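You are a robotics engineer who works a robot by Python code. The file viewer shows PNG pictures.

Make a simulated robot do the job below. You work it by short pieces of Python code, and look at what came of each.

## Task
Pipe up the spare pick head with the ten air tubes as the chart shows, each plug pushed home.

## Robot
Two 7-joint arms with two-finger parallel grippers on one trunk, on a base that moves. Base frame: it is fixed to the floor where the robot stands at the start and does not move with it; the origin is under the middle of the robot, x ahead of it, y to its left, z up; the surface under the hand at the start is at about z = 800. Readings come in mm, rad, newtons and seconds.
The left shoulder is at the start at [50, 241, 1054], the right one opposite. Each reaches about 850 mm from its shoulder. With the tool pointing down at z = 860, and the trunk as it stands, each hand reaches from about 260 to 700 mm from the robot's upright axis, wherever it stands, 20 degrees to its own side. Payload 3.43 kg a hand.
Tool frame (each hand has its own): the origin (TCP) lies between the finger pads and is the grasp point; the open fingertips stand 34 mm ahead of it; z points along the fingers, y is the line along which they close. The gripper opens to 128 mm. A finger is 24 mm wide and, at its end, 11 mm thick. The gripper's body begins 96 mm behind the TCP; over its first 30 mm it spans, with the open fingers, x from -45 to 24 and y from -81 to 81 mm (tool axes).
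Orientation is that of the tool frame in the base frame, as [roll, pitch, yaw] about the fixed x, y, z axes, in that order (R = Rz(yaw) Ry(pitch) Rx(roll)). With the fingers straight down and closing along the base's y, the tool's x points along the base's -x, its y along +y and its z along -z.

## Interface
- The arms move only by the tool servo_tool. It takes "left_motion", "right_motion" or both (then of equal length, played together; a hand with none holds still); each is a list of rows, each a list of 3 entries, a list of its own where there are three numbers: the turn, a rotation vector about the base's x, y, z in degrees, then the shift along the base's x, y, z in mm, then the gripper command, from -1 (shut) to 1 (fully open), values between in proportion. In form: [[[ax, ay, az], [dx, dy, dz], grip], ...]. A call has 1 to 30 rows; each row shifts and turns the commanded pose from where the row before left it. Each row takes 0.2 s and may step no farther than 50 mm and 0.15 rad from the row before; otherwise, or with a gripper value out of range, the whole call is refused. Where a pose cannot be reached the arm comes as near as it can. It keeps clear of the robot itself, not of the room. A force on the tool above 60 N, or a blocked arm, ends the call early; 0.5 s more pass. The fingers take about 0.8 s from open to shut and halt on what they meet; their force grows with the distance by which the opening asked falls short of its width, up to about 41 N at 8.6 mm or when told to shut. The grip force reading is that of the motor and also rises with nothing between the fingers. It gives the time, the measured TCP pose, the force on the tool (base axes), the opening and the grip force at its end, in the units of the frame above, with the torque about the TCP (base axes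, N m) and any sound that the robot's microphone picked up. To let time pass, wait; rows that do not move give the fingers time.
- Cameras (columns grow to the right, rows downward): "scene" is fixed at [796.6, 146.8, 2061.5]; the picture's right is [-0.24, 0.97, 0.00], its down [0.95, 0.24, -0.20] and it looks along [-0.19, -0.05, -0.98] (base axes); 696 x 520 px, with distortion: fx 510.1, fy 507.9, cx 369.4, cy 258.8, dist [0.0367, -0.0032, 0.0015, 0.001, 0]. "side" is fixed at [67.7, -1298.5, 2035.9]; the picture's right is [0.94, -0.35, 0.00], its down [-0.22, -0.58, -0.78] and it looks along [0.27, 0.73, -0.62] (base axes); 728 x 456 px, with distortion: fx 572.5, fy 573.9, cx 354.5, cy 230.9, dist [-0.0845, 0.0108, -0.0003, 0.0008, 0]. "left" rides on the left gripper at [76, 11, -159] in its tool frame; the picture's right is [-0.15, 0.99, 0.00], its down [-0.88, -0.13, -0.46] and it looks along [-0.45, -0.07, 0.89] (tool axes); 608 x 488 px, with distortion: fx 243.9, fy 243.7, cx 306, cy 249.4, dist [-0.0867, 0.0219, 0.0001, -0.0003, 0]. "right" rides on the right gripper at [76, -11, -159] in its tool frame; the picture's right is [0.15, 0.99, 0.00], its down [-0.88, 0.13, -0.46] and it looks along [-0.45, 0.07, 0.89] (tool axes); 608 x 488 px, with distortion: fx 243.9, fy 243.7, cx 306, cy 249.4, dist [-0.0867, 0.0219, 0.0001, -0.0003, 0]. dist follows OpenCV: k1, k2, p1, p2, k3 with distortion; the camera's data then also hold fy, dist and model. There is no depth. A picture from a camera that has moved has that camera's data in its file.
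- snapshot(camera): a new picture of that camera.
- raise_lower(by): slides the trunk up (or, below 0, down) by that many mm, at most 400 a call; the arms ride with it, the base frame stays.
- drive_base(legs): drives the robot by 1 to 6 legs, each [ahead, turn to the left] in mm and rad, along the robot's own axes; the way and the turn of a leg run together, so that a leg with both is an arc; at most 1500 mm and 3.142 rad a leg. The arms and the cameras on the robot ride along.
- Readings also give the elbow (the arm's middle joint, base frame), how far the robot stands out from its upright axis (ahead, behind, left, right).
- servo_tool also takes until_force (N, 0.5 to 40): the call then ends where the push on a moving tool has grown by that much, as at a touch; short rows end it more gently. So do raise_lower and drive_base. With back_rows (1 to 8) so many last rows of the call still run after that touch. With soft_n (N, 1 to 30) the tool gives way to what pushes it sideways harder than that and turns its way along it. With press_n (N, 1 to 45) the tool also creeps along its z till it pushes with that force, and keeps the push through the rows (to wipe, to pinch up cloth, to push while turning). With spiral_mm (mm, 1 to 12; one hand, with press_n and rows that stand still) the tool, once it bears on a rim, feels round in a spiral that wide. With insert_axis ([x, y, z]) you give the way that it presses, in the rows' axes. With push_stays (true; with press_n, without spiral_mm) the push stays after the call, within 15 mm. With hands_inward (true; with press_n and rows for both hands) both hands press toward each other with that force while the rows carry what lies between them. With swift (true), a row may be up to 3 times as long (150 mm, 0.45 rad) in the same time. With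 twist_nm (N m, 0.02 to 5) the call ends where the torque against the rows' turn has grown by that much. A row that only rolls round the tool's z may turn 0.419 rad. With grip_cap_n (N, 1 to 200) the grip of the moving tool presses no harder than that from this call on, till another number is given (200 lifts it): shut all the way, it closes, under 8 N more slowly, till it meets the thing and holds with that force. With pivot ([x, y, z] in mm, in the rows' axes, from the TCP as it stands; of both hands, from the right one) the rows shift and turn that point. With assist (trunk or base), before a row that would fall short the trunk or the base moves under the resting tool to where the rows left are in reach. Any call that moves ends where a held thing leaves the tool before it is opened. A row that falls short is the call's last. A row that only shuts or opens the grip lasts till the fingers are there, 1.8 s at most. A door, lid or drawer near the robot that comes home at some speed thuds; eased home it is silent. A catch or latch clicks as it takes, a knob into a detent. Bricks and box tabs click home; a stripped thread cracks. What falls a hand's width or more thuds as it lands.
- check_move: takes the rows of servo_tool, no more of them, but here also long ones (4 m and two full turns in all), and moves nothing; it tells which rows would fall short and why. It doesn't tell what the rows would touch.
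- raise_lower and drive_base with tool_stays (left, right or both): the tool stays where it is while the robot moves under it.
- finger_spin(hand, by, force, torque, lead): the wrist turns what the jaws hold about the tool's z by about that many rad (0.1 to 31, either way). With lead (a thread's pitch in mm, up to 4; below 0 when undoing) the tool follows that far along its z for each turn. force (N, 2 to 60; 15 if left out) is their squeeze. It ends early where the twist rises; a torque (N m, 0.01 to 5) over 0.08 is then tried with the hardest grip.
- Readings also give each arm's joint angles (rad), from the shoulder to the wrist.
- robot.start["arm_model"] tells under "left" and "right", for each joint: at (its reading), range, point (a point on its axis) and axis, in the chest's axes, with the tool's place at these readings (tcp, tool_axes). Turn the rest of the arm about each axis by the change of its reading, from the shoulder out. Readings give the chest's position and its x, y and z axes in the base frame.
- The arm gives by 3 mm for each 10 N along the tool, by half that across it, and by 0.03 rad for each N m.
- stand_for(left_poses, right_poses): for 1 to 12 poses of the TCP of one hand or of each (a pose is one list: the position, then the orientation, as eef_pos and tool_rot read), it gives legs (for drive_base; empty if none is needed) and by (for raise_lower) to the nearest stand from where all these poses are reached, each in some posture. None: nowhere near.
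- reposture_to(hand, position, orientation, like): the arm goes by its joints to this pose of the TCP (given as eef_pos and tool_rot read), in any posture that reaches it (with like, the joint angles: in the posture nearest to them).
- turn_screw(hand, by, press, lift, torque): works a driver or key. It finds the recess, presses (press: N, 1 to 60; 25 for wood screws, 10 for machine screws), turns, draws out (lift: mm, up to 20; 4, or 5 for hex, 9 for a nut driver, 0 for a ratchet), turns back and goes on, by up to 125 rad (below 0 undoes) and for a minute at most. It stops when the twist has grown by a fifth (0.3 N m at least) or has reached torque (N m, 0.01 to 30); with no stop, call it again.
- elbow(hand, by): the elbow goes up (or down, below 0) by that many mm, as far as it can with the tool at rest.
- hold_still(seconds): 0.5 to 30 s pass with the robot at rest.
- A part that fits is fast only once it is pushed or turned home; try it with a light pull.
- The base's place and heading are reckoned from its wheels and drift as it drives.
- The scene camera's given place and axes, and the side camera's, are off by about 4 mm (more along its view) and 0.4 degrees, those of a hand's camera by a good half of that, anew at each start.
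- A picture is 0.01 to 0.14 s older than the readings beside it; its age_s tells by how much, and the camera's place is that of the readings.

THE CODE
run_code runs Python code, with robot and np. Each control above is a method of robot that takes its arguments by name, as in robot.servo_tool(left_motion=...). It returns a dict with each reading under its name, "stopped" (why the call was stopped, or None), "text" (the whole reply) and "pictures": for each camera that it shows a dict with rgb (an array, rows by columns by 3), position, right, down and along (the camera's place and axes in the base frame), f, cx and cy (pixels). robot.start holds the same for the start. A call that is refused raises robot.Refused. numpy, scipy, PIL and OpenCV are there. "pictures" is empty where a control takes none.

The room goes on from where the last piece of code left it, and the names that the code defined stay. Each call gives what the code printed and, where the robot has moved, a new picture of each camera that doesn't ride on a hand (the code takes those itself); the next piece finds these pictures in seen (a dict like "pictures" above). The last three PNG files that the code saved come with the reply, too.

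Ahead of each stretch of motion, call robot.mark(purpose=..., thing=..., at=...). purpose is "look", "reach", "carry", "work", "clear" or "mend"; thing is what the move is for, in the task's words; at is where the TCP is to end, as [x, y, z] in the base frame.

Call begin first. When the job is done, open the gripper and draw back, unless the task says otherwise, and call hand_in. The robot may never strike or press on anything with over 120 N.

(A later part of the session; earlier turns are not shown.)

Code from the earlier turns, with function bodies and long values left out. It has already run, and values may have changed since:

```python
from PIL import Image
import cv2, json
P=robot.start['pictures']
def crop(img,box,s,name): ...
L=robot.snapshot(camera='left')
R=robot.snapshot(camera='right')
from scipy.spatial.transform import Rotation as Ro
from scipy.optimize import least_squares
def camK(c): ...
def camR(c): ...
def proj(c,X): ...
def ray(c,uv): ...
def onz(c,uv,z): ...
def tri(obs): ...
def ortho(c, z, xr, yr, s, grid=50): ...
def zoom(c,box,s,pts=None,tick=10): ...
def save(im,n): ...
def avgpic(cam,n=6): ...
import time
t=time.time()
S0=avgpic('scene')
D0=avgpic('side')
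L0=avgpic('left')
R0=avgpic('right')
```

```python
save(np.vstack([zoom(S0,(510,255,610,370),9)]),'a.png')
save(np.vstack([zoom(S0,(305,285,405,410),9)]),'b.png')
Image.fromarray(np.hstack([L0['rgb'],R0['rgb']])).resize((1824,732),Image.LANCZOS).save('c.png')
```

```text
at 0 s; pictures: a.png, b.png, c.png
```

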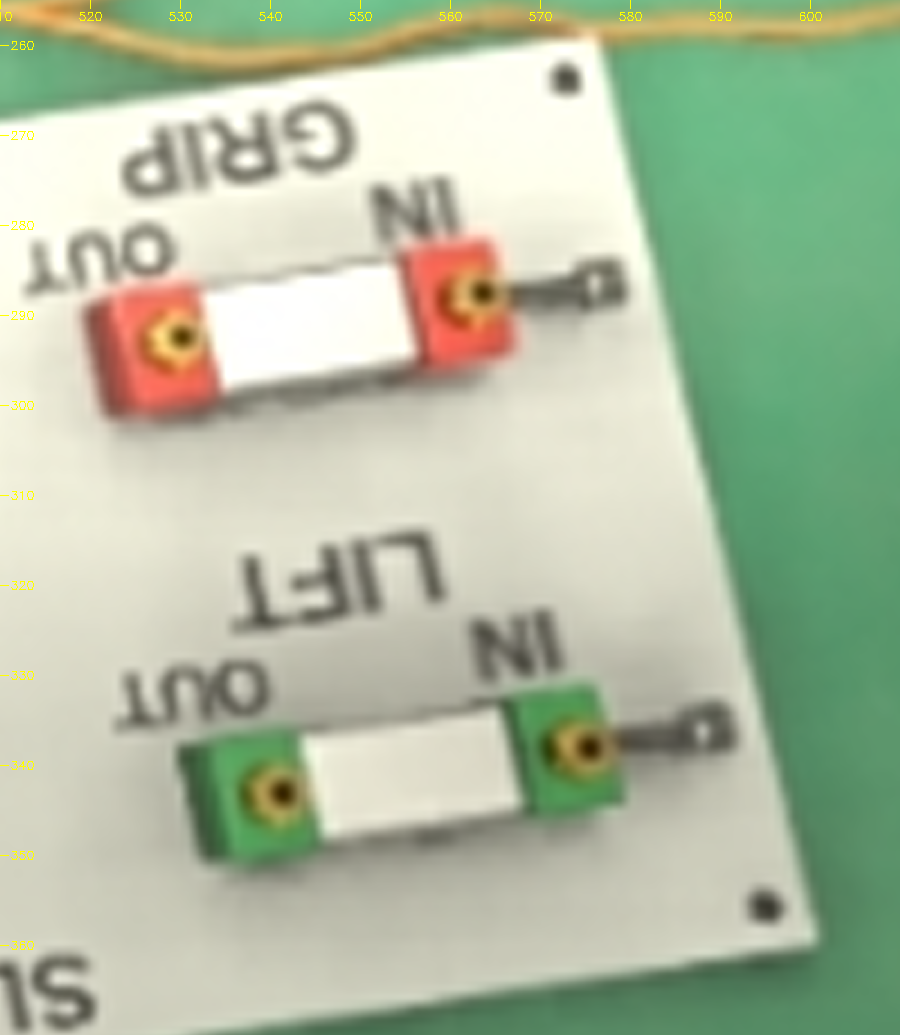

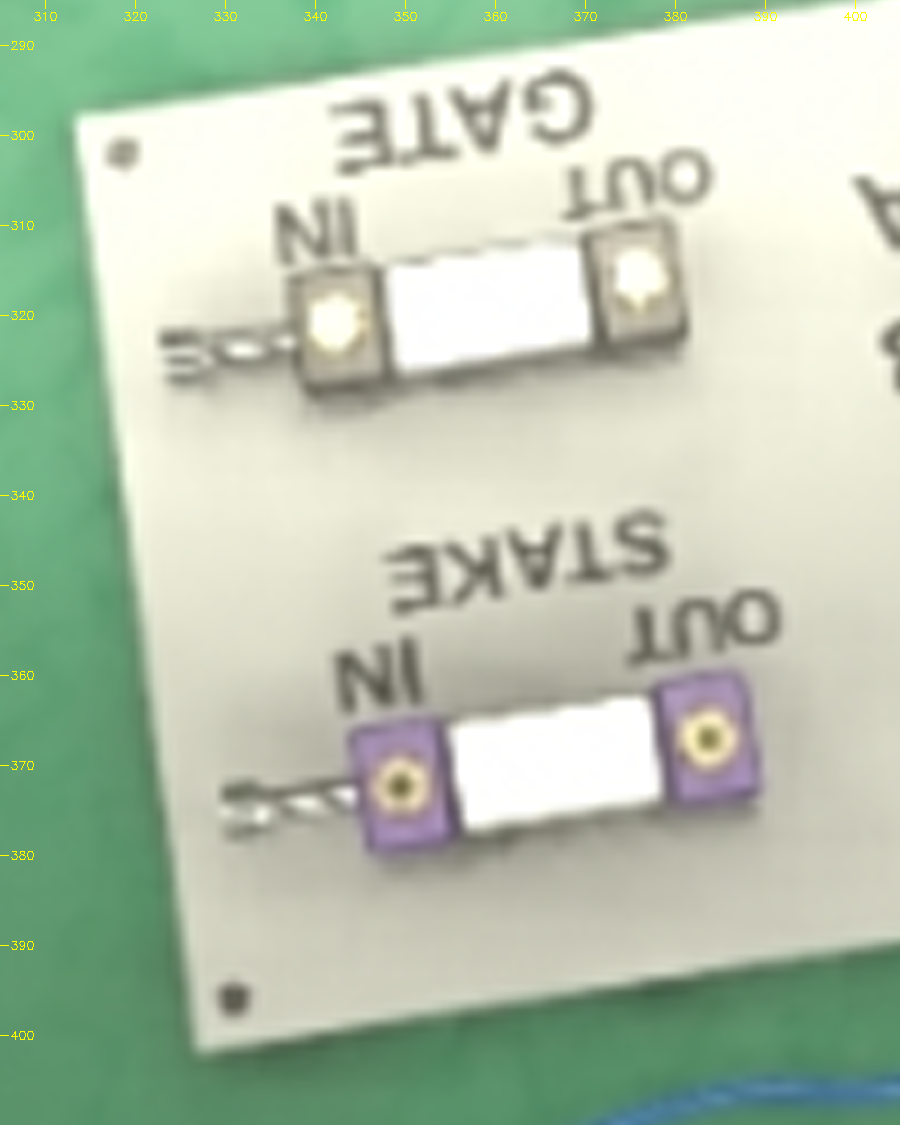

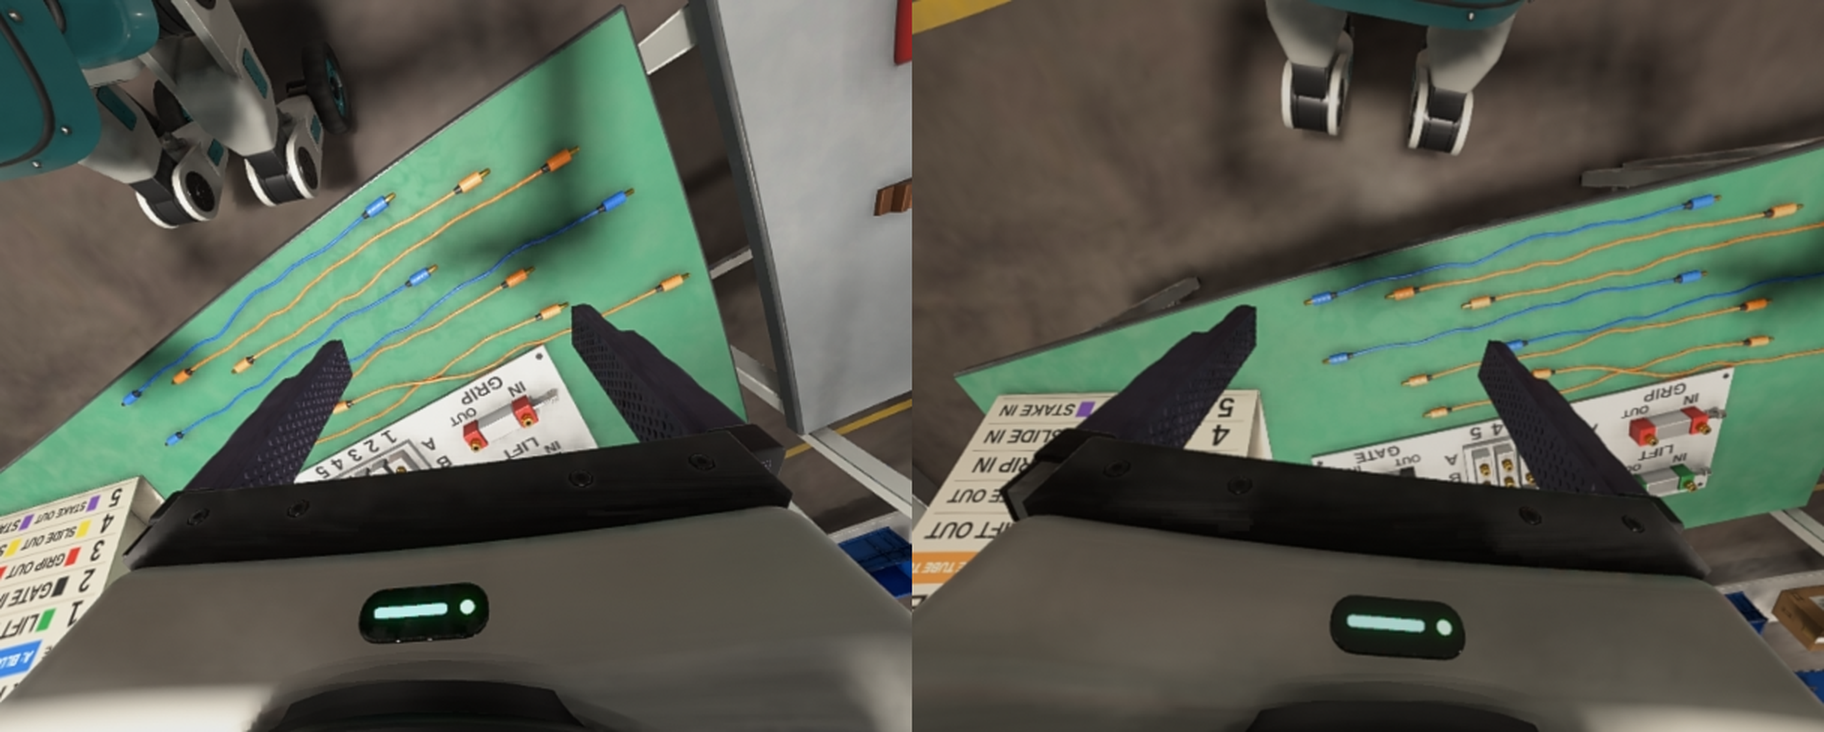

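```python
def zz(x0,y0,s,d,pil=False):
    if pil: return {k:np.array([x0+(v[0]+.5)/s-.5,y0+(v[1]+.5)/s-.5]) for k,v in d.items()}
    return {k:np.array([x0+v[0]/s,y0+v[1]/s]) for k,v in d.items()}
oS=zz(240,150,3.4,dict(T1R=(338,170),T1L=(960,71),T2R=(475,175),T2L=(1102,93),T3R=(603,202),T3L=(1233,112),T4R=(347,280),T4L=(982,186),T5R=(670,286),T5L=(1305,192),T6R=(492,339),T6L=(1130,245),T7R=(533,415),T7L=(1173,320),T8R=(733,347),T8L=(1387,348),T9R=(103,947),T9L=(786,838),T10R=(250,970),T10L=(936,875)),True)
oS.update(zz(400,270,10,dict(A1=(807,233),A2=(664,256),A3=(519,277),A4=(377,298),B1=(836,383),B2=(693,405),B3=(550,427),B4=(407,449),B5=(265,470),SLIDE_IN=(484,1028),SLIDE_OUT=(827,975))))
oS.update(zz(510,255,9,dict(GRIP_OUT=(182,336),GRIP_IN=(483,292),LIFT_OUT=(283,793),LIFT_IN=(590,747),sNL=(566,79),sFL=(765,906))))
oS.update(zz(305,285,9,dict(GATE_IN=(335,321),GATE_OUT=(637,276),STAKE_IN=(400,786),STAKE_OUT=(709,738),sNR=(122,153),sFR=(233,998))))
oL=zz(60,80,3.6,dict(T1L=(686,206),T2L=(912,145),T3L=(1125,94),T4L=(789,374),T5L=(1257,193),T6L=(1023,376),T7L=(1103,458),T8L=(1394,388),T1R=(96,667),T2R=(219,614),T3R=(365,586),T4R=(201,764),GRIP_OUT=(925,787),GRIP_IN=(1052,726),sNL=(1077,566)))
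oR=zz(240,110,4,dict(T1R=(131,354),T2R=(351,340),T3R=(555,365),T4R=(176,514),T6R=(388,573),T7R=(443,658),T1L=(1147,95),T2L=(1366,118),T4L=(1117,295),T6L=(1288,371),T7L=(1296,467),GRIP_OUT=(1017,738),GRIP_IN=(1157,706),LIFT_IN=(1121,859),sNL=(1209,561),sNR=(127,794),sFL=(1140,850),A5=(566,815),A4=(628,803)))
oD=zz(290,140,10,dict(LIFT_IN=(312,153),LIFT_OUT=(447,228),SLIDE_OUT=(770,348),SLIDE_IN=(920,438),STAKE_OUT=(1142,634),GATE_OUT=(902,774),GATE_IN=(1072,881),A1=(383,480),A2=(444,518),A3=(506,560),A4=(571,601),A5=(636,643),B1=(458,440),B2=(519,479),B3=(581,518),B4=(645,559),B5=(711,601),T7R=(545,917),T6R=(447,1021),T10L=(835,276),T9L=(940,412)))
oD.update(zz(190,120,4,dict(T1R=(520,628),T4R=(606,582),T2R=(458,553),T9R=(1110,410),T10R=(1176,476),T1L=(174,365),T2L=(142,302),T3L=(116,250),T5L=(155,208),T4L=(259,325),T6L=(252,256),T7L=(292,225),T8L=(245,153)),True))
def adj(c,p):
    c=dict(c); Rm=Ro.from_rotvec(np.radians(p[3:6])).as_matrix(); M=camR(c)@Rm.T
    c['position']=c['position']+p[:3]; c['right'],c['down'],c['along']=M; return c
cams=[S0,D0,L0,R0]; obs=[oS,oD,oL,oR]; sig=[(5,.4),(5,.4),(2.2,.22),(2.2,.22)]
names=sorted(set().union(*obs))
def cls(n): return 0 if n[0]=='T' else 1 if n[0]=='s' else 2 if len(n)==2 else 3
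z0=[807,804,840,845]
x0=[]
for n in names:
    i=[i for i in range(4) if n in obs[i]][0]; x0+=list(onz(cams[i],obs[i][n],z0[cls(n)])[0,:2])
x0=np.r_[np.zeros(24),z0,x0]
def unpack(x): return [adj(cams[i],x[6*i:6*i+6]) for i in range(4)],{n:np.r_[x[28+2*j:30+2*j],x[24+cls(n)]] for j,n in enumerate(names)}
def res(x):
    cs,pt=unpack(x); r=[]
    for i in range(4):
        ks=list(obs[i]); r+=list(((proj(cs[i],[pt[k] for k in ks])-np.array([obs[i][k] for k in ks]))/0.3).ravel())
        r+=list(x[6*i:6*i+3]/sig[i][0])+list(x[6*i+3:6*i+6]/sig[i][1])
    return np.array(r)
sol=least_squares(res,x0,loss='soft_l1'); cs,PT=unpack(sol.x)
np.set_printoptions(precision=2,suppress=True,linewidth=160)
print(sol.x[:24].reshape(4,6),sol.x[24:28],np.sqrt(np.mean(sol.fun**2)))
camadj={'scene':sol.x[:6].copy(),'side':sol.x[6:12].copy()}
e=PT['sNL']-PT['sNR']+PT['sFL']-PT['sFR']; TH=np.arctan2(e[1],e[0])-np.pi/2; print('theta',np.degrees(TH))
Rz=lambda a: Ro.from_rotvec([0,0,a]).as_matrix()
for n in names: print(n,PT[n],Rz(-TH)@PT[n])
for i in range(1,11): print(i,np.linalg.norm(PT[f'T{i}L']-PT[f'T{i}R']))
print('table corners',[Rz(-TH)@onz(cs[0],uv,800)[0] for uv in [(103,223),(115,493),(638,149),(696,404)]])
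```

```text
[[ 6.19 -0.69 -0.82 -0.19 -0.03  0.08]
 [ 1.24  1.33 -1.2  -0.02 -0.28 -0.02]
 [-0.56  0.62  0.76 -0.23  0.01 -0.34]
 [-0.46 -0.75 -0.34  0.06 -0.21  0.13]] [811.78 814.96 858.44 856.26] 7.0456458569904505
theta 22.76630726318777
A1 [585.37 358.3  858.44] [678.42 103.86 858.44]
A2 [598.81 326.93 858.44] [678.67  69.73 858.44]
A3 [611.86 294.85 858.44] [678.28  35.1  858.44]
A4 [625.   263.18 858.44] [678.15   0.81 858.44]
A5 [637.63 230.77 858.44] [677.25 -33.95 858.44]
B1 [618.76 372.16 858.44] [714.57 103.72 858.44]
B2 [631.93 340.78 858.44] [714.57  69.69 858.44]
B3 [645.08 309.47 858.44] [714.57  35.73 858.44]
B4 [658.26 278.05 858.44] [714.57   1.66 858.44]
B5 [671.3  246.73 858.44] [714.48 -32.27 858.44]
GATE_IN [727.86  57.18 856.26] [ 693.28 -228.94  856.26]
GATE_OUT [697.16 130.86 856.26] [ 693.48 -149.11  856.26]
GRIP_IN [523.83 545.18 856.26] [693.99 300.   856.26]
GRIP_OUT [554.76 471.56 856.26] [694.02 220.14 856.26]
LIFT_IN [633.35 590.96 856.26] [812.69 299.83 856.26]
LIFT_OUT [664.62 517.51 856.26] [813.1  220.   856.26]
SLIDE_IN [783.54 323.7  856.26] [847.76  -4.73 856.26]
SLIDE_OUT [752.52 397.32 856.26] [847.64  75.16 856.26]
STAKE_IN [838.33 103.42 856.26] [ 813.03 -229.04  856.26]
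STAKE_OUT [807.49 177.23 856.26] [ 813.17 -149.06  856.26]
T10L [820.66 497.38 811.78] [949.19 141.06 811.78]
T10R [997.67  54.97 811.78] [ 941.21 -335.39  811.78]
T1L [237.99 403.03 811.78] [375.41 279.54 811.78]
T1R [427.76 -33.39 811.78] [ 381.51 -196.32  811.78]
T2L [228.9  510.97 811.78] [408.8  382.58 811.78]
T2R [406.07  68.51 811.78] [400.95 -93.96 811.78]
T3L [221.34 607.9  811.78] [439.33 474.89 811.78]
T3R [402.89 167.87 811.78] [436.46  -1.12 811.78]
T4L [323.33 436.19 811.78] [466.93 277.09 811.78]
T4R [508.5   -3.64 811.78] [ 467.48 -200.13  811.78]
T5L [270.93 668.21 811.78] [508.4  511.31 811.78]
T5R [455.15 229.12 811.78] [508.36  35.14 811.78]
T6L [342.39 551.07 811.78] [528.96 375.65 811.78]
T6R [526.25 111.11 811.78] [ 528.25 -101.19  811.78]
T7L [390.84 590.03 811.78] [588.72 392.82 811.78]
T7R [574.79 152.98 811.78] [589.2  -81.37 811.78]
T8L [374.46 742.4  811.78] [632.58 539.65 811.78]
T8R [489.25 284.1  811.78] [561.07  72.64 811.78]
T9L [822.26 392.9  811.78] [910.24  44.1  811.78]
T9R [1006.79  -44.88  811.78] [ 910.99 -430.98  811.78]
sFL [657.62 657.4  814.96] [860.78 351.7  814.96]
sFR [902.55  73.18 814.96] [ 860.55 -281.78  814.96]
sNL [449.71 570.79 814.96] [635.55 352.29 814.96]
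sNR [695.2  -13.57 814.96] [ 635.78 -281.53  814.96]
1 475.8961884030093
2 476.60771999368654
3 476.0221000656657
4 477.2212972177591
5 476.1683868271965
6 476.8359469778298
7 474.1812637703998
8 472.459898916999
9 475.07946814844814
10 476.51600538857065
table corners [array([ 349.35, -797.22,  800.  ]), array([ 996.11, -797.02,  800.  ]), array([359.93, 592.14, 800.  ]), array([1002.55,  560.12,  800.  ])]
at 0 s; pictures: none, as the robot has not moved
```

```python
for i in range(4):
    print(i,{k:tuple(np.round(proj(cs[i],PT[k])[0]-obs[i][k],1).tolist()) for k in obs[i]})
```

```text
0 {'T1R': (-0.3, -0.0), 'T1L': (-0.6, 0.0), 'T2R': (0.1, -0.1), 'T2L': (0.2, -0.2), 'T3R': (0.7, -0.2), 'T3L': (0.2, 0.1), 'T4R': (0.3, -0.1), 'T4L': (-0.5, -0.1), 'T5R': (0.0, -0.0), 'T5L': (-0.0, 0.0), 'T6R': (0.1, -0.1), 'T6L': (-0.0, 0.1), 'T7R': (-0.2, 0.0), 'T7L': (-0.3, -0.2), 'T8R': (-0.0, 0.0), 'T8L': (-0.1, -0.1), 'T9R': (0.5, -0.1), 'T9L': (0.0, 0.0), 'T10R': (-0.4, 0.1), 'T10L': (0.1, 0.0), 'A1': (-0.1, 0.1), 'A2': (0.0, -0.0), 'A3': (0.0, -0.1), 'A4': (-0.1, -0.1), 'B1': (-0.0, 0.1), 'B2': (-0.0, 0.1), 'B3': (0.0, 0.0), 'B4': (0.0, -0.0), 'B5': (-0.1, 0.0), 'SLIDE_IN': (-0.1, -0.0), 'SLIDE_OUT': (-0.1, -0.0), 'GRIP_OUT': (0.1, 0.4), 'GRIP_IN': (0.1, 0.3), 'LIFT_OUT': (0.0, -0.0), 'LIFT_IN': (-0.0, -0.1), 'sNL': (0.2, 0.1), 'sFL': (0.1, 0.0), 'GATE_IN': (0.0, 0.1), 'GATE_OUT': (0.0, 0.0), 'STAKE_IN': (-0.0, -0.0), 'STAKE_OUT': (0.0, 0.1), 'sNR': (0.1, 0.1), 'sFR': (0.0, 0.0)}
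1 {'LIFT_IN': (0.1, -0.3), 'LIFT_OUT': (0.0, 0.0), 'SLIDE_OUT': (-0.1, -0.4), 'SLIDE_IN': (-0.0, -0.7), 'STAKE_OUT': (-0.0, 0.2), 'GATE_OUT': (0.0, 0.1), 'GATE_IN': (-0.1, 0.1), 'A1': (-0.1, -0.1), 'A2': (0.0, 0.0), 'A3': (0.1, -0.1), 'A4': (0.1, -0.1), 'A5': (0.1, 0.0), 'B1': (-0.2, 0.2), 'B2': (-0.1, 0.1), 'B3': (-0.0, 0.1), 'B4': (0.0, -0.0), 'B5': (-0.1, -0.1), 'T7R': (-0.2, -0.1), 'T6R': (0.1, -0.1), 'T10L': (0.0, 0.2), 'T9L': (-0.0, 0.2), 'T1R': (0.3, 0.1), 'T4R': (0.0, -0.4), 'T2R': (-0.1, 0.1), 'T9R': (16.6, 16.5), 'T10R': (-16.6, -16.3), 'T1L': (-0.1, -0.1), 'T2L': (0.1, 0.0), 'T3L': (0.2, -0.1), 'T5L': (0.3, 0.0), 'T4L': (-0.1, 0.2), 'T6L': (0.0, 0.1), 'T7L': (0.1, 0.2), 'T8L': (-0.5, -0.1)}
2 {'T1L': (0.1, -0.2), 'T2L': (0.1, -0.1), 'T3L': (-0.2, -0.1), 'T4L': (0.6, -0.1), 'T5L': (0.0, -0.1), 'T6L': (-0.1, 0.3), 'T7L': (0.4, 0.0), 'T8L': (0.1, 0.2), 'T1R': (0.1, -0.1), 'T2R': (0.1, 0.2), 'T3R': (0.0, 0.4), 'T4R': (-0.3, 0.2), 'GRIP_OUT': (-0.1, -0.4), 'GRIP_IN': (-0.6, -0.2), 'sNL': (-0.4, 0.1)}
3 {'T1R': (0.2, -0.1), 'T2R': (-0.1, -0.0), 'T3R': (-0.2, -0.1), 'T4R': (-0.1, 0.0), 'T6R': (-0.1, -0.0), 'T7R': (0.1, 0.1), 'T1L': (0.0, 0.2), 'T2L': (-0.3, 0.0), 'T4L': (-0.1, 0.1), 'T6L': (0.3, -0.2), 'T7L': (0.0, 0.1), 'GRIP_OUT': (-0.1, -0.0), 'GRIP_IN': (0.3, 0.1), 'LIFT_IN': (0.0, 0.1), 'sNL': (0.3, -0.1), 'sNR': (-0.1, -0.1), 'sFL': (-0.2, -0.2), 'A5': (0.0, -0.0), 'A4': (0.1, 0.1)}
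at 0 s; pictures: none, as the robot has not moved
```

```python
oD['T9R'],oD['T10R']=oD['T10R'],oD['T9R']
sol=least_squares(res,sol.x,loss='soft_l1'); cs,PT=unpack(sol.x)
print(sol.x[:24].reshape(4,6),sol.x[24:28],np.sqrt(np.mean(sol.fun**2)))
J=sol.jac; C=np.linalg.inv(J.T@J); print('sd',np.sqrt(np.diag(C))[:30])
camadj={'scene':sol.x[:6].copy(),'side':sol.x[6:12].copy()}
e=PT['sNL']-PT['sNR']+PT['sFL']-PT['sFR']; TH=np.arctan2(e[1],e[0])-np.pi/2; print('theta',np.degrees(TH))
TP={n:Rz(-TH)@PT[n] for n in names}
for n in names: print(n,TP[n])
S0a,D0a,L0a,R0a=cs
save(zoom(S0a,(290,0,490,200),6,tick=10),'a.png')
save(np.vstack([zoom(L0a,(0,0,260,170),5,tick=10),zoom(R0a,(200,0,460,110),5,tick=10)]),'b.png')
save(zoom(D0a,(110,250,300,456),6,tick=10),'c.png')
```

```text
[[ 6.25 -0.51 -0.83 -0.21 -0.02  0.08]
 [ 1.34  1.43 -1.   -0.03 -0.26 -0.03]
 [-0.57  0.6   0.71 -0.24  0.01 -0.34]
 [-0.47 -0.79 -0.33  0.05 -0.2   0.13]] [811.78 814.91 858.35 856.18] 0.5812932889083338
sd [4.24 3.72 2.74 0.16 0.17 0.15 4.01 4.34 3.66 0.08 0.1  0.13 1.91 1.95 1.72 0.11 0.18 0.15 1.77 1.71 1.69 0.1  0.14 0.15 2.31 2.43 2.28 2.3  2.23 2.08]
theta 22.762940657429258
A1 [678.33 103.86 858.35]
A2 [678.59  69.73 858.35]
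A3 [678.2   35.1  858.35]
A4 [678.07   0.81 858.35]
A5 [677.18 -33.97 858.35]
B1 [714.48 103.72 858.35]
B2 [714.49  69.69 858.35]
B3 [714.49  35.72 858.35]
B4 [714.49   1.65 858.35]
B5 [714.4  -32.27 858.35]
GATE_IN [ 693.19 -228.96  856.18]
GATE_OUT [ 693.39 -149.13  856.18]
GRIP_IN [693.93 299.98 856.18]
GRIP_OUT [693.95 220.13 856.18]
LIFT_IN [812.61 299.81 856.18]
LIFT_OUT [813.02 219.98 856.18]
SLIDE_IN [847.68  -4.74 856.18]
SLIDE_OUT [847.56  75.15 856.18]
STAKE_IN [ 812.96 -229.06  856.18]
STAKE_OUT [ 813.08 -149.07  856.18]
T10L [949.08 141.01 811.78]
T10R [ 941.26 -334.71  811.78]
T1L [375.32 279.53 811.78]
T1R [ 381.4  -196.33  811.78]
T2L [408.72 382.56 811.78]
T2R [400.85 -93.97 811.78]
T3L [439.26 474.86 811.78]
T3R [436.36  -1.13 811.78]
T4L [466.84 277.07 811.78]
T4R [ 467.37 -200.14  811.78]
T5L [508.32 511.26 811.78]
T5R [508.26  35.12 811.78]
T6L [528.87 375.61 811.78]
T6R [ 528.14 -101.21  811.78]
T7L [588.62 392.77 811.78]
T7R [589.09 -81.39 811.78]
T8L [632.48 539.59 811.78]
T8R [560.98  72.62 811.78]
T9L [910.13  44.06 811.78]
T9R [ 910.75 -431.75  811.78]
sFL [860.68 351.66 814.91]
sFR [ 860.47 -281.8   814.91]
sNL [635.47 352.27 814.91]
sNR [ 635.68 -281.55  814.91]
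at 0 s; pictures: a.png, b.png, c.png
```

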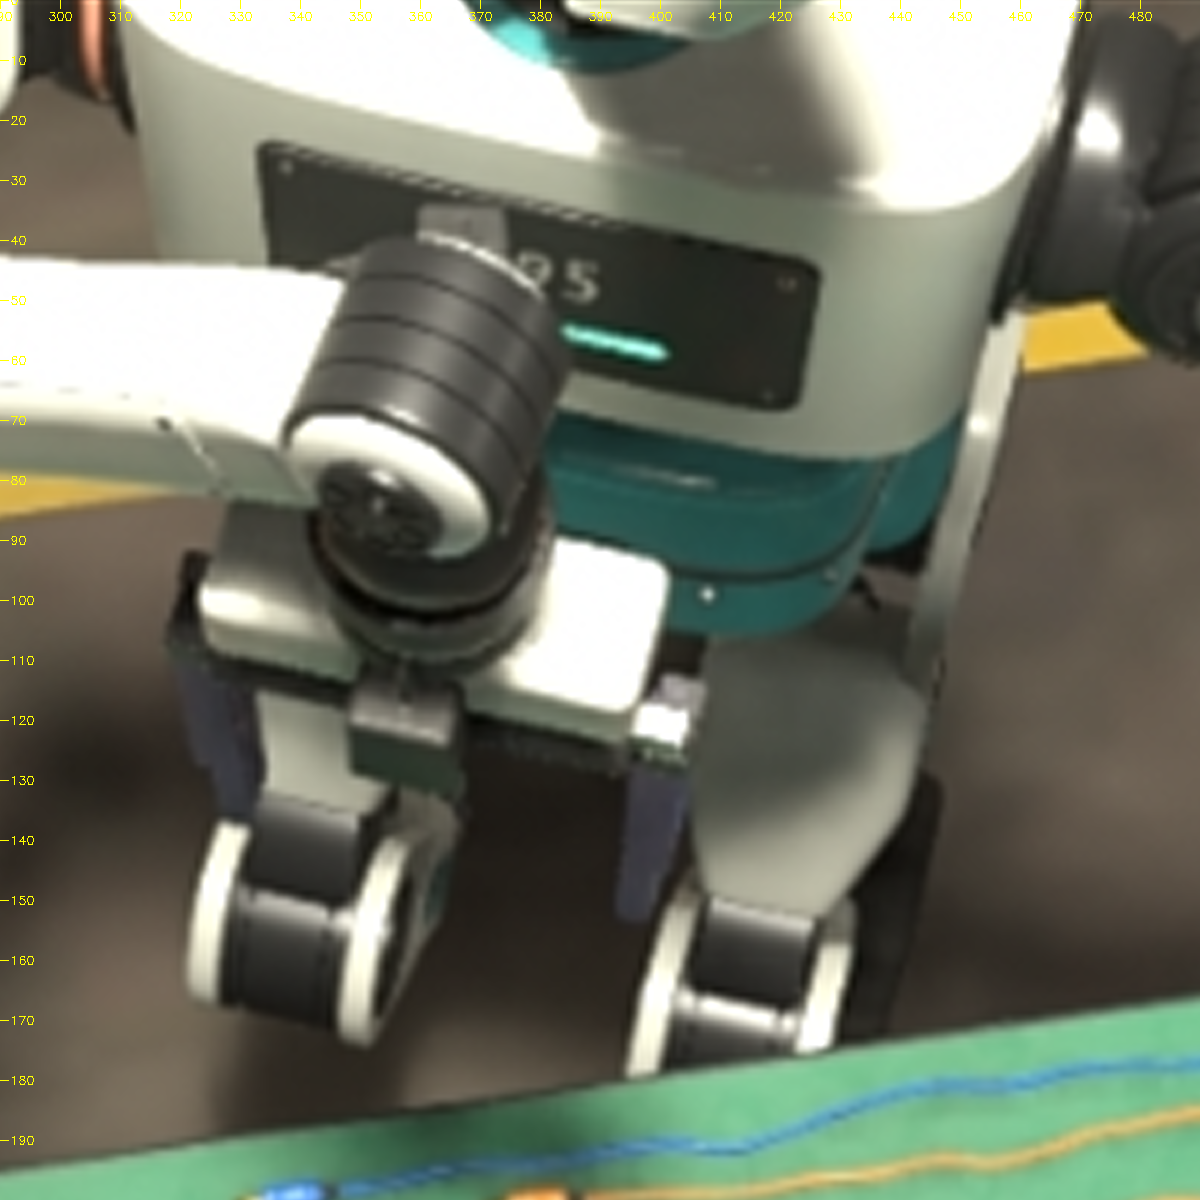

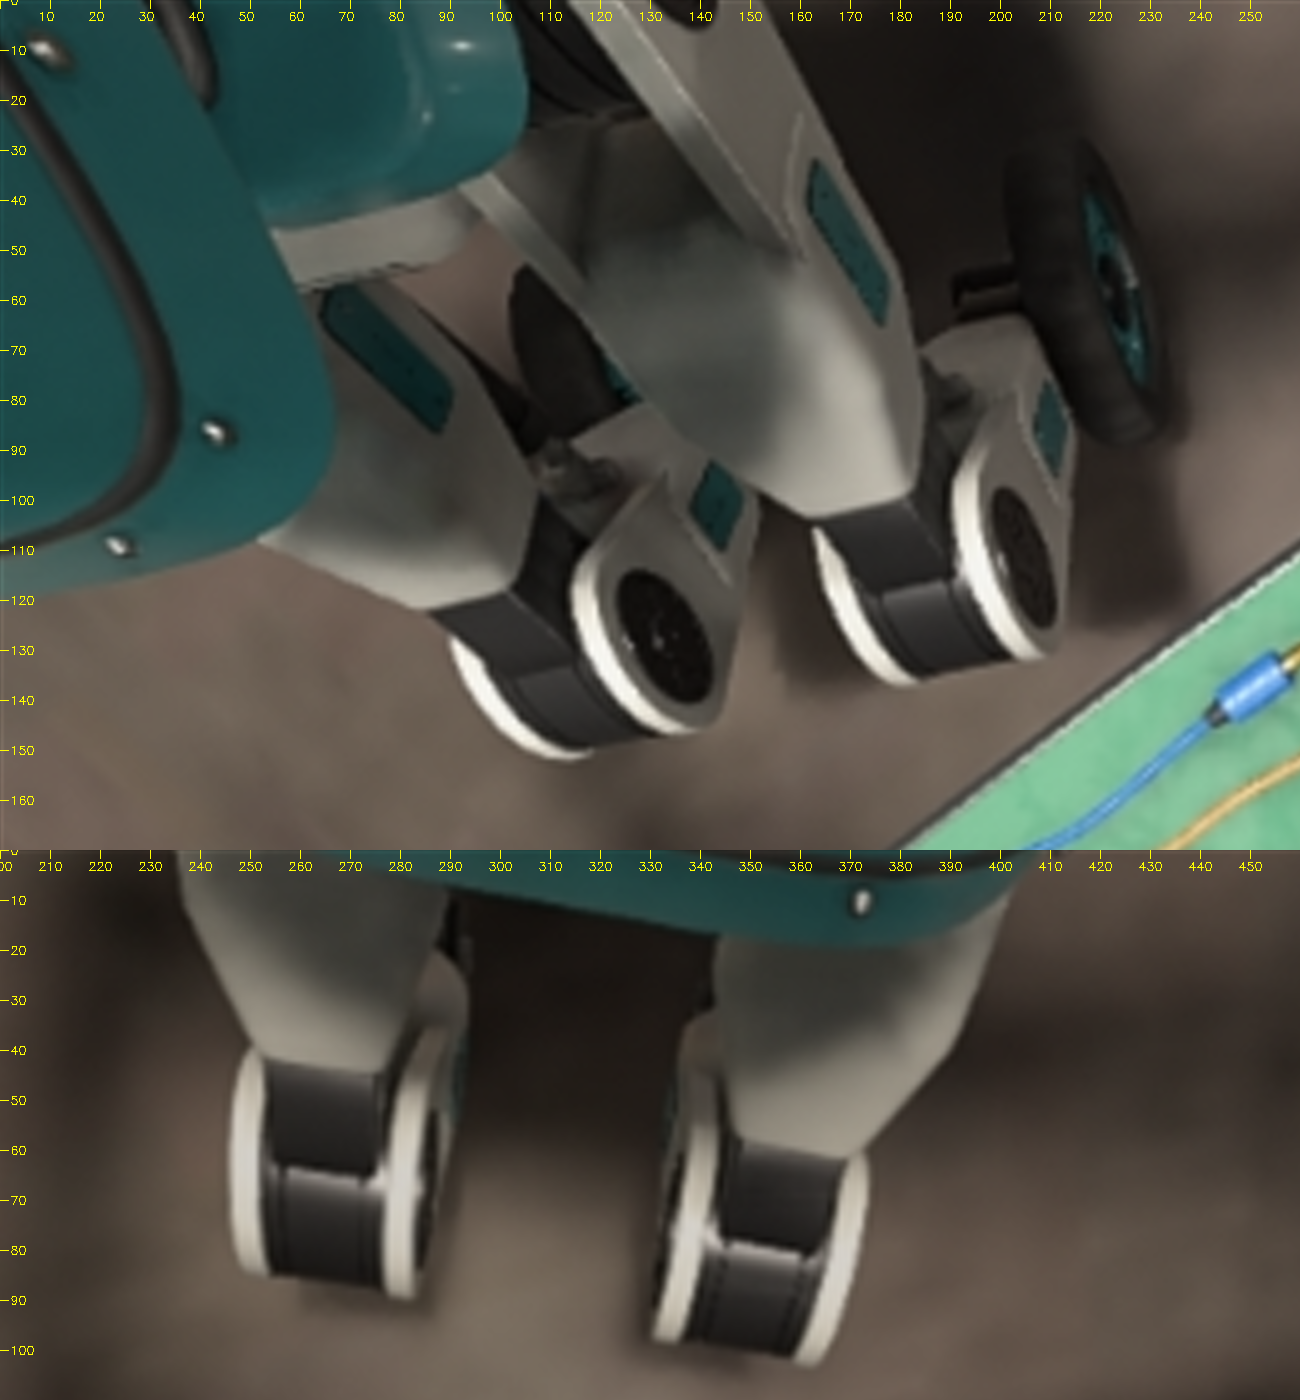

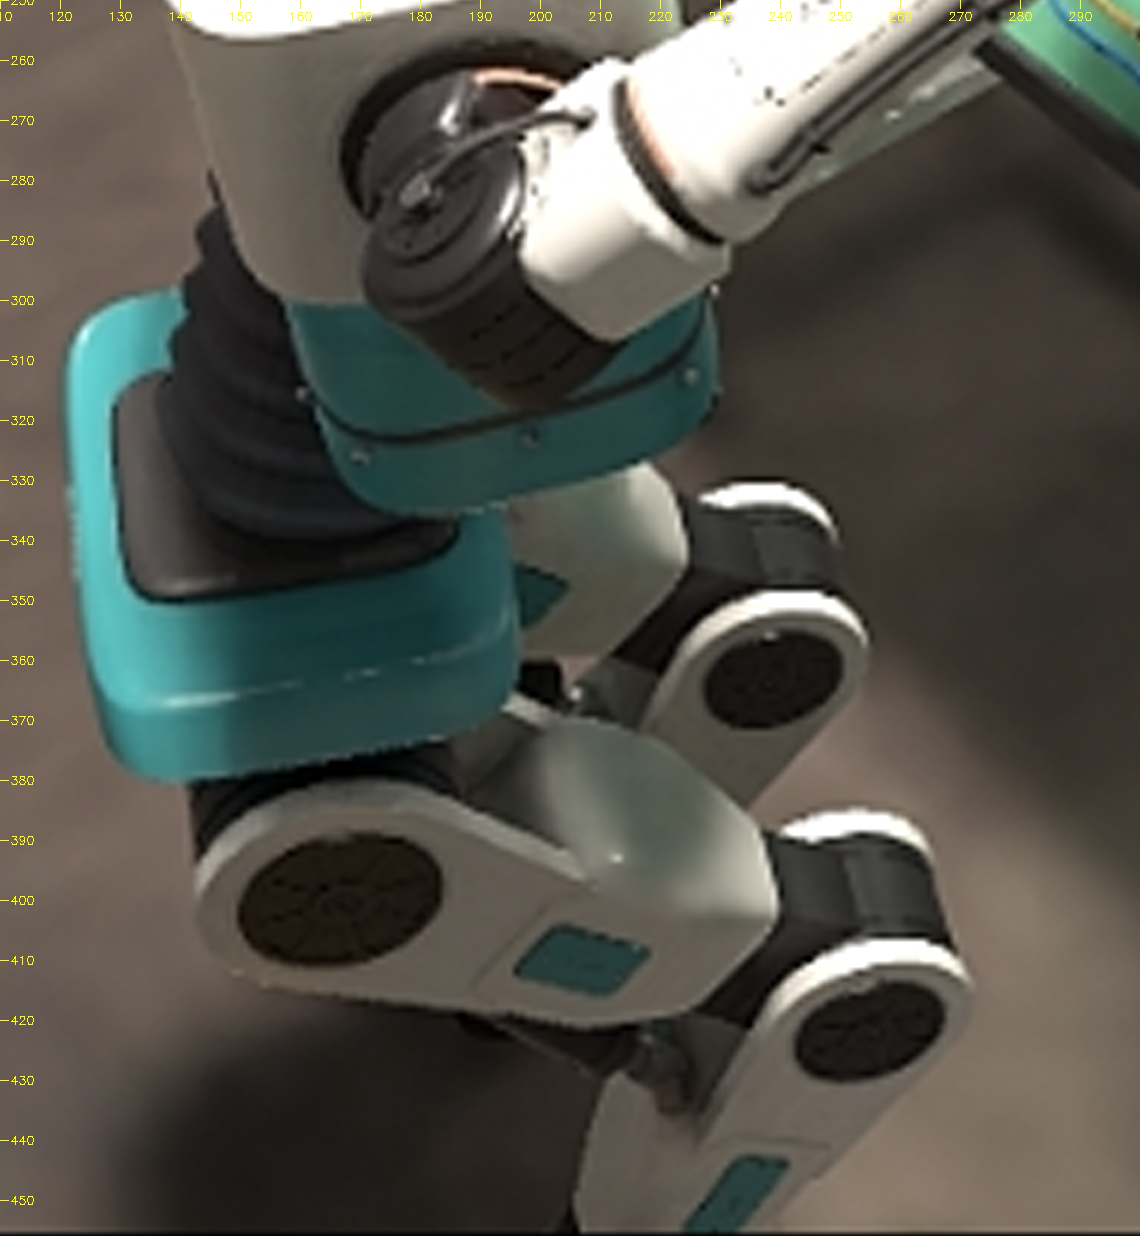

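```python
print('screw',tri([(S0a,np.array([407.8,98.8])),(L0a,np.array([23.8,109.])),(R0a,np.array([372.3,10.3]))]))
print('side screw',tri([(S0a,np.array([428.5,95.8])),(L0a,np.array([43,86.5]))]))
def ony(c,uv,y):
    d=ray(c,uv)[0]; return c['position']+d*(y-c['position'][1])/d[1]
for uv in [(225,312.5),(198.5,322.7),(170,326),(198,334),(215,328),(229,315),(195,360),(192,368),(160,299)]: print(uv,ony(D0a,uv,-115))
print('knee',tri([(L0a,np.array([133,127.])),(D0a,np.array([238.5,362.5]))]), ony(D0a,(255,421.5),-150),ony(D0a,(271,417),-150))
for uv in [(103,223),(115,493),(638,149),(696,404),(300,196),(500,168.5)]: print(uv,Rz(-TH)@onz(S0a,uv,805)[0])
# chart
for a,b,n in [((293,247),(375,283),'bot near-left'),((266,294),(420,201),'top left'),((51,278),(520,287),'top right')]:
    X,r=tri([(S0a,np.array(a,float)),(D0a,np.array(b,float))]); print(n,Rz(-TH)@X,r)
print(Rz(-TH)@onz(S0a,(286,323),805)[0],Rz(-TH)@onz(S0a,(115,311),805)[0])
save(zoom(D0a,(360,185,535,390),6,tick=0),'a.png')
save(zoom(S0a,(40,225,305,335),5,tick=0)[::-1,::-1].copy(),'b.png')
save(np.vstack([zoom(L0a,(240,235,340,275),14),zoom(R0a,(430,230,530,265),14),zoom(S0a,(470,240,570,270),14)]),'c.png')
```

```text
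screw (array([137.05,  76.19, 855.07]), [array([0.1, 0.7]), array([-0.5, -0.1]), array([ 0. , -1.3])])
side screw (array([115.64, 125.25, 855.66]), [array([-0. ,  0.3]), array([-0.7, -0.6])])
(225, 312.5) [ 118.59 -115.    842.27]
(198.5, 322.7) [  40.52 -115.    828.18]
(170, 326) [ -36.84 -115.    842.8 ]
(198, 334) [  31.49 -115.    783.71]
(215, 328) [  81.97 -115.    790.55]
(229, 315) [ 128.24 -115.    828.5 ]
(195, 360) [   4.23 -115.    677.71]
(192, 368) [ -10.47 -115.    645.9 ]
(160, 299) [ -41.88 -115.    950.76]
knee (array([140.98,  -8.16, 484.59]), [array([-0.8, -2.6]), array([ 2.1, -0.3])]) [ 141.62 -150.    334.39] [ 197.39 -150.    332.91]
(103, 223) [ 350.98 -794.86  805.  ]
(115, 493) [ 995.25 -794.6   805.  ]
(638, 149) [361.58 589.04 805.  ]
(696, 404) [1001.61  557.09  805.  ]
(300, 196) [ 354.29 -293.85  805.  ]
(500, 168.5) [358.96 228.74 805.  ]
bot near-left [ 488.44 -329.42  808.87] [array([-0.6,  0.7]), array([-0.8, -0.1])]
top left [ 636.41 -360.63 1063.55] [array([-0.,  0.]), array([-0., -0.])]
top right [ 541.88 -770.41 1067.62] [array([-0.5,  0.4]), array([-0.4,  0.1])]
[ 673.42 -367.98  805.  ] [ 580.   -776.72  805.  ]
at 0 s; pictures: a.png, b.png, c.png
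```

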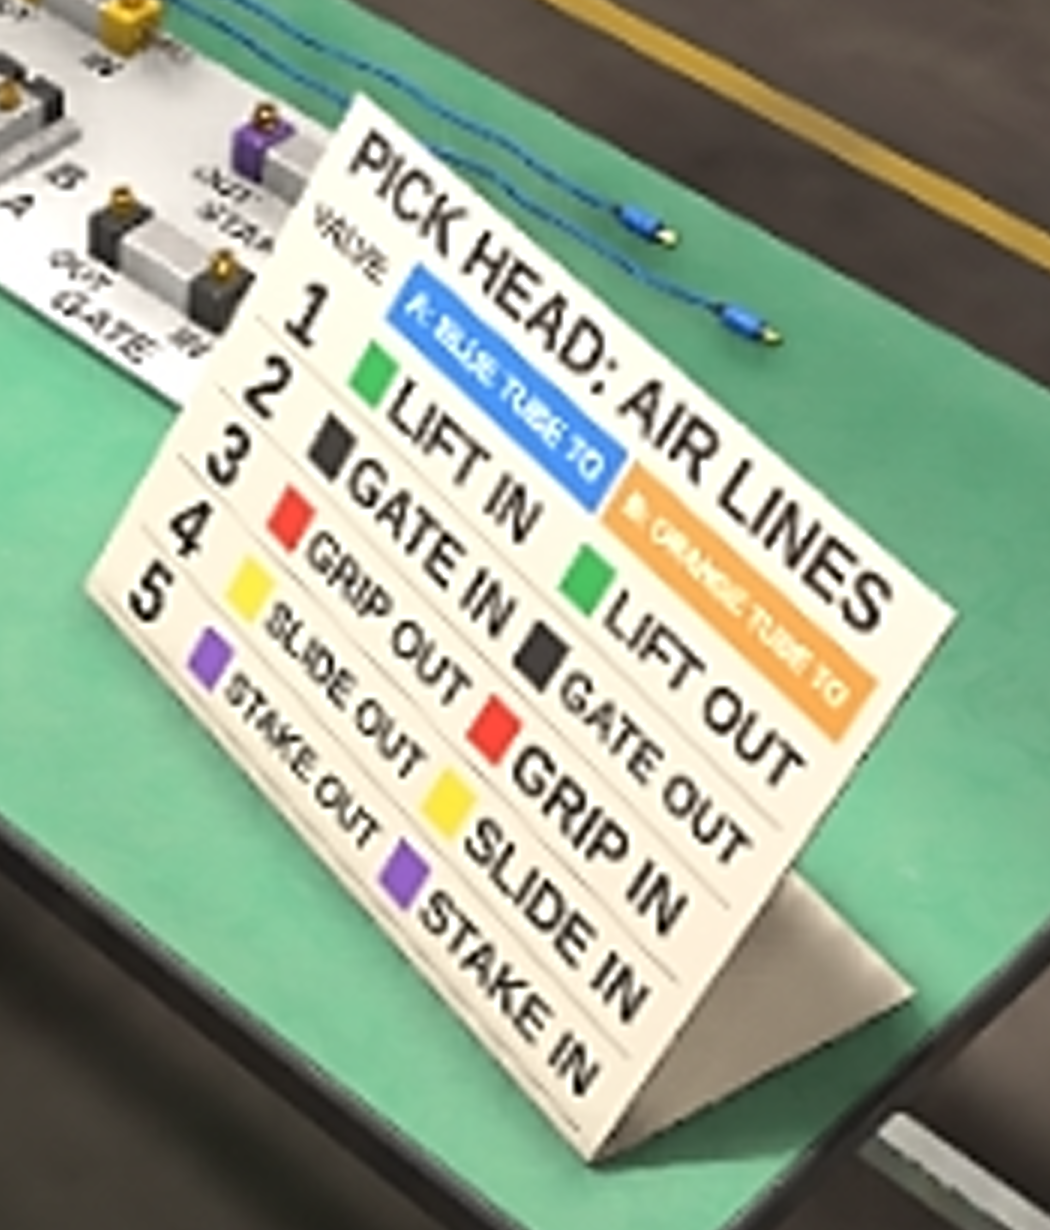

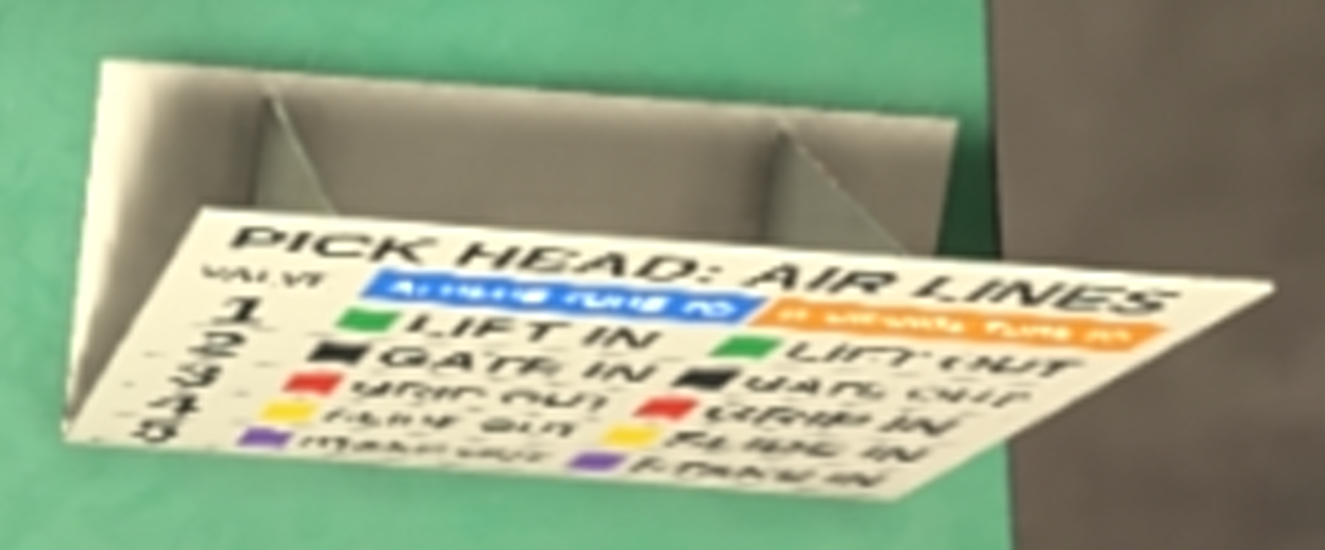

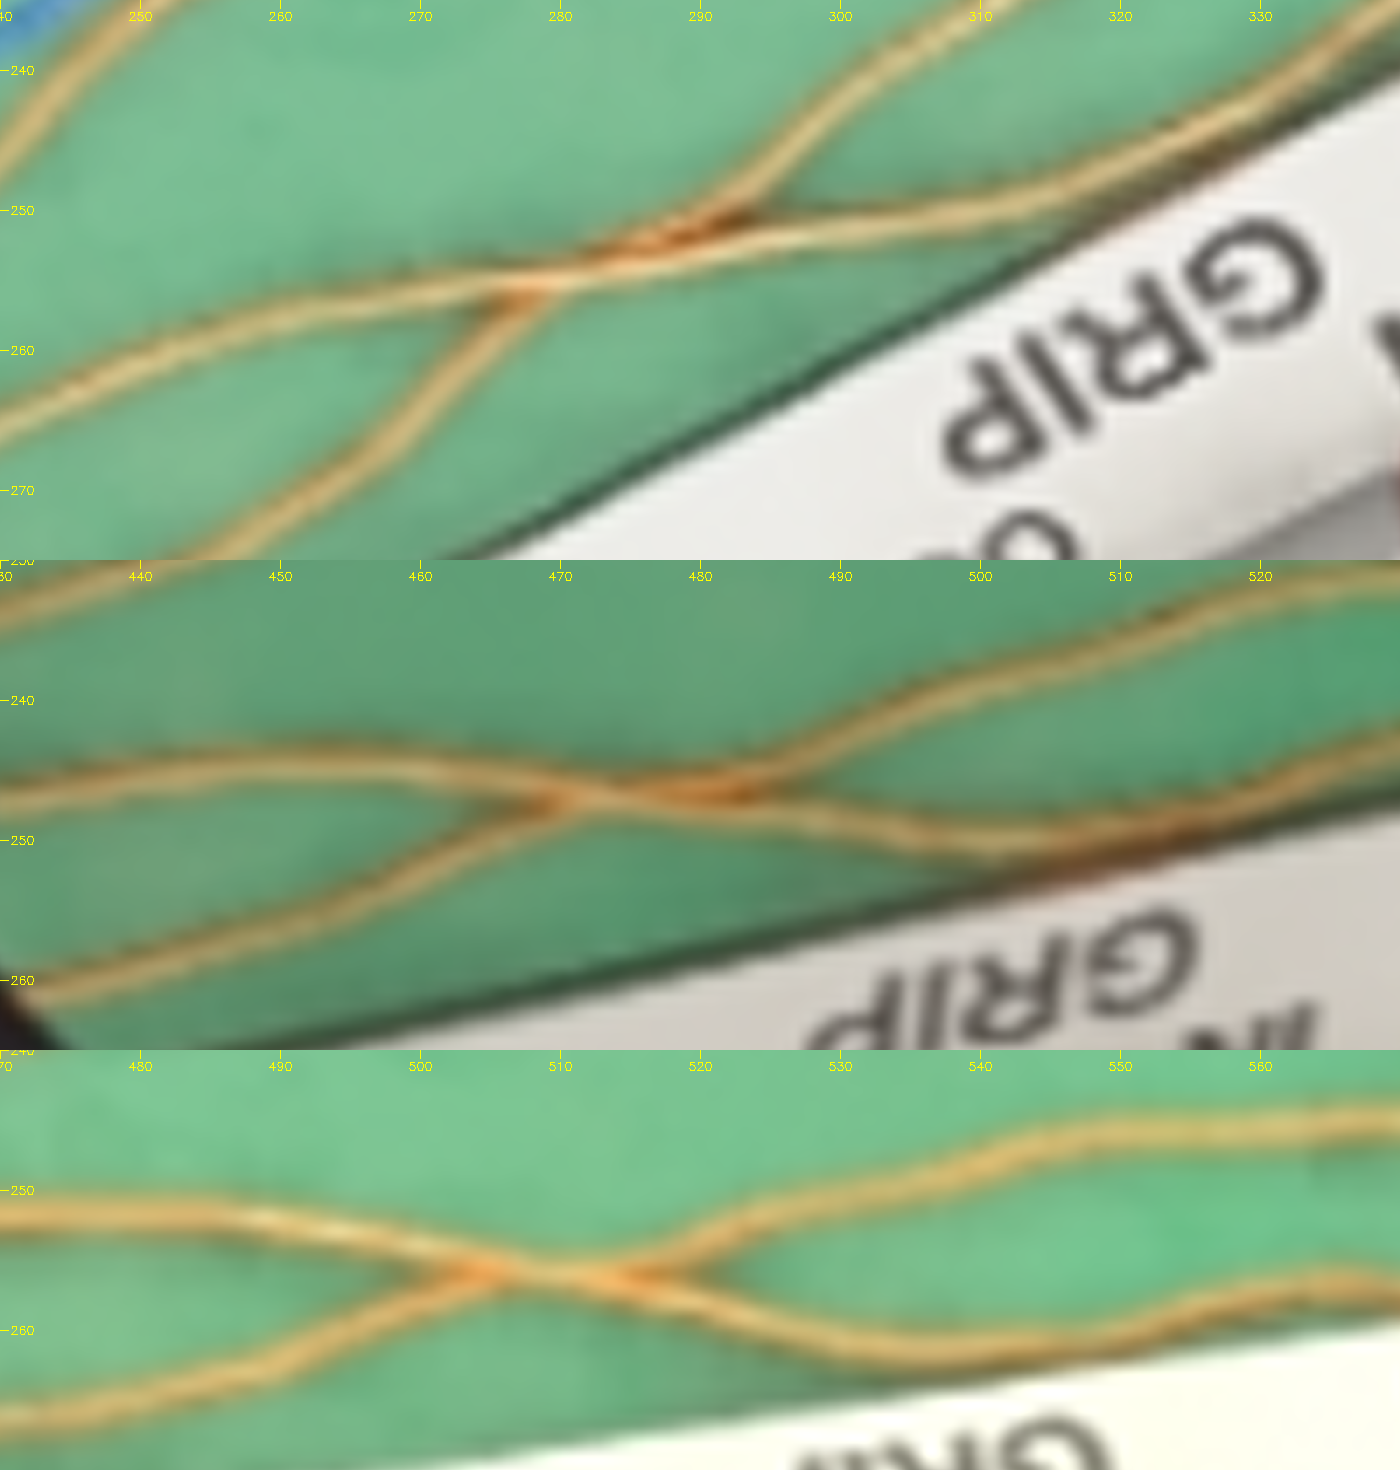

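```python
def Rt(rpy): return Ro.from_euler('xyz',rpy).as_matrix()
st=robot.start
def tocam_tool(c,pos,rot):
    R=Rt(rot); d=dict(c); d['position']=R.T@(c['position']-np.array(pos))
    for k in('right','down','along'): d[k]=R.T@np.array(c[k])
    return d
Lt=tocam_tool(L0,st['left_eef_pos'],st['left_tool_rot']); Rtl=tocam_tool(R0,st['right_eef_pos'],st['right_tool_rot'])
for c in (Lt,Rtl): print(c['position'],c['right'],c['down'],c['along'])
for uv,y in [((381,204),64),((381,229),64),((426,294),64),((227,227),-64),((234.5,251),-64),((196,321),-64)]: print(uv,ony(Lt,uv,y))
save(np.vstack([zoom(L0a,(190,190,450,300),5.5),zoom(R0a,(170,190,430,300),5.5)]),'a.png')
save(np.hstack([ortho(L0a,811.8,(205,265),(370,440),10,10),ortho(L0a,811.8,(195,255),(480,550),10,10)]),'b.png')
r=robot.check_move(left_motion=[[[0,0,0],[100,0,-100],1]]); print(r)
```

```text
[  76.75   10.8  -160.26] [-0.15  0.99 -0.  ] [-0.88 -0.13 -0.45] [-0.45 -0.07  0.89]
[  76.1   -11.12 -158.69] [0.15 0.99 0.  ] [-0.88  0.13 -0.45] [-0.45  0.07  0.89]
(381, 204) [10.83 64.   34.6 ]
(381, 229) [-12.27  64.    35.81]
(426, 294) [-13.27  64.   -55.23]
(227, 227) [ 13.28 -64.    24.75]
(234.5, 251) [ -9.16 -64.    24.73]
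(196, 321) [ -9.24 -64.   -60.03]
{'stopped': None, 'text': 'every row is in reach', 'every row is in reach': '', 'pictures': {}}
at 0 s; pictures: scene, side, a.png, b.png
```

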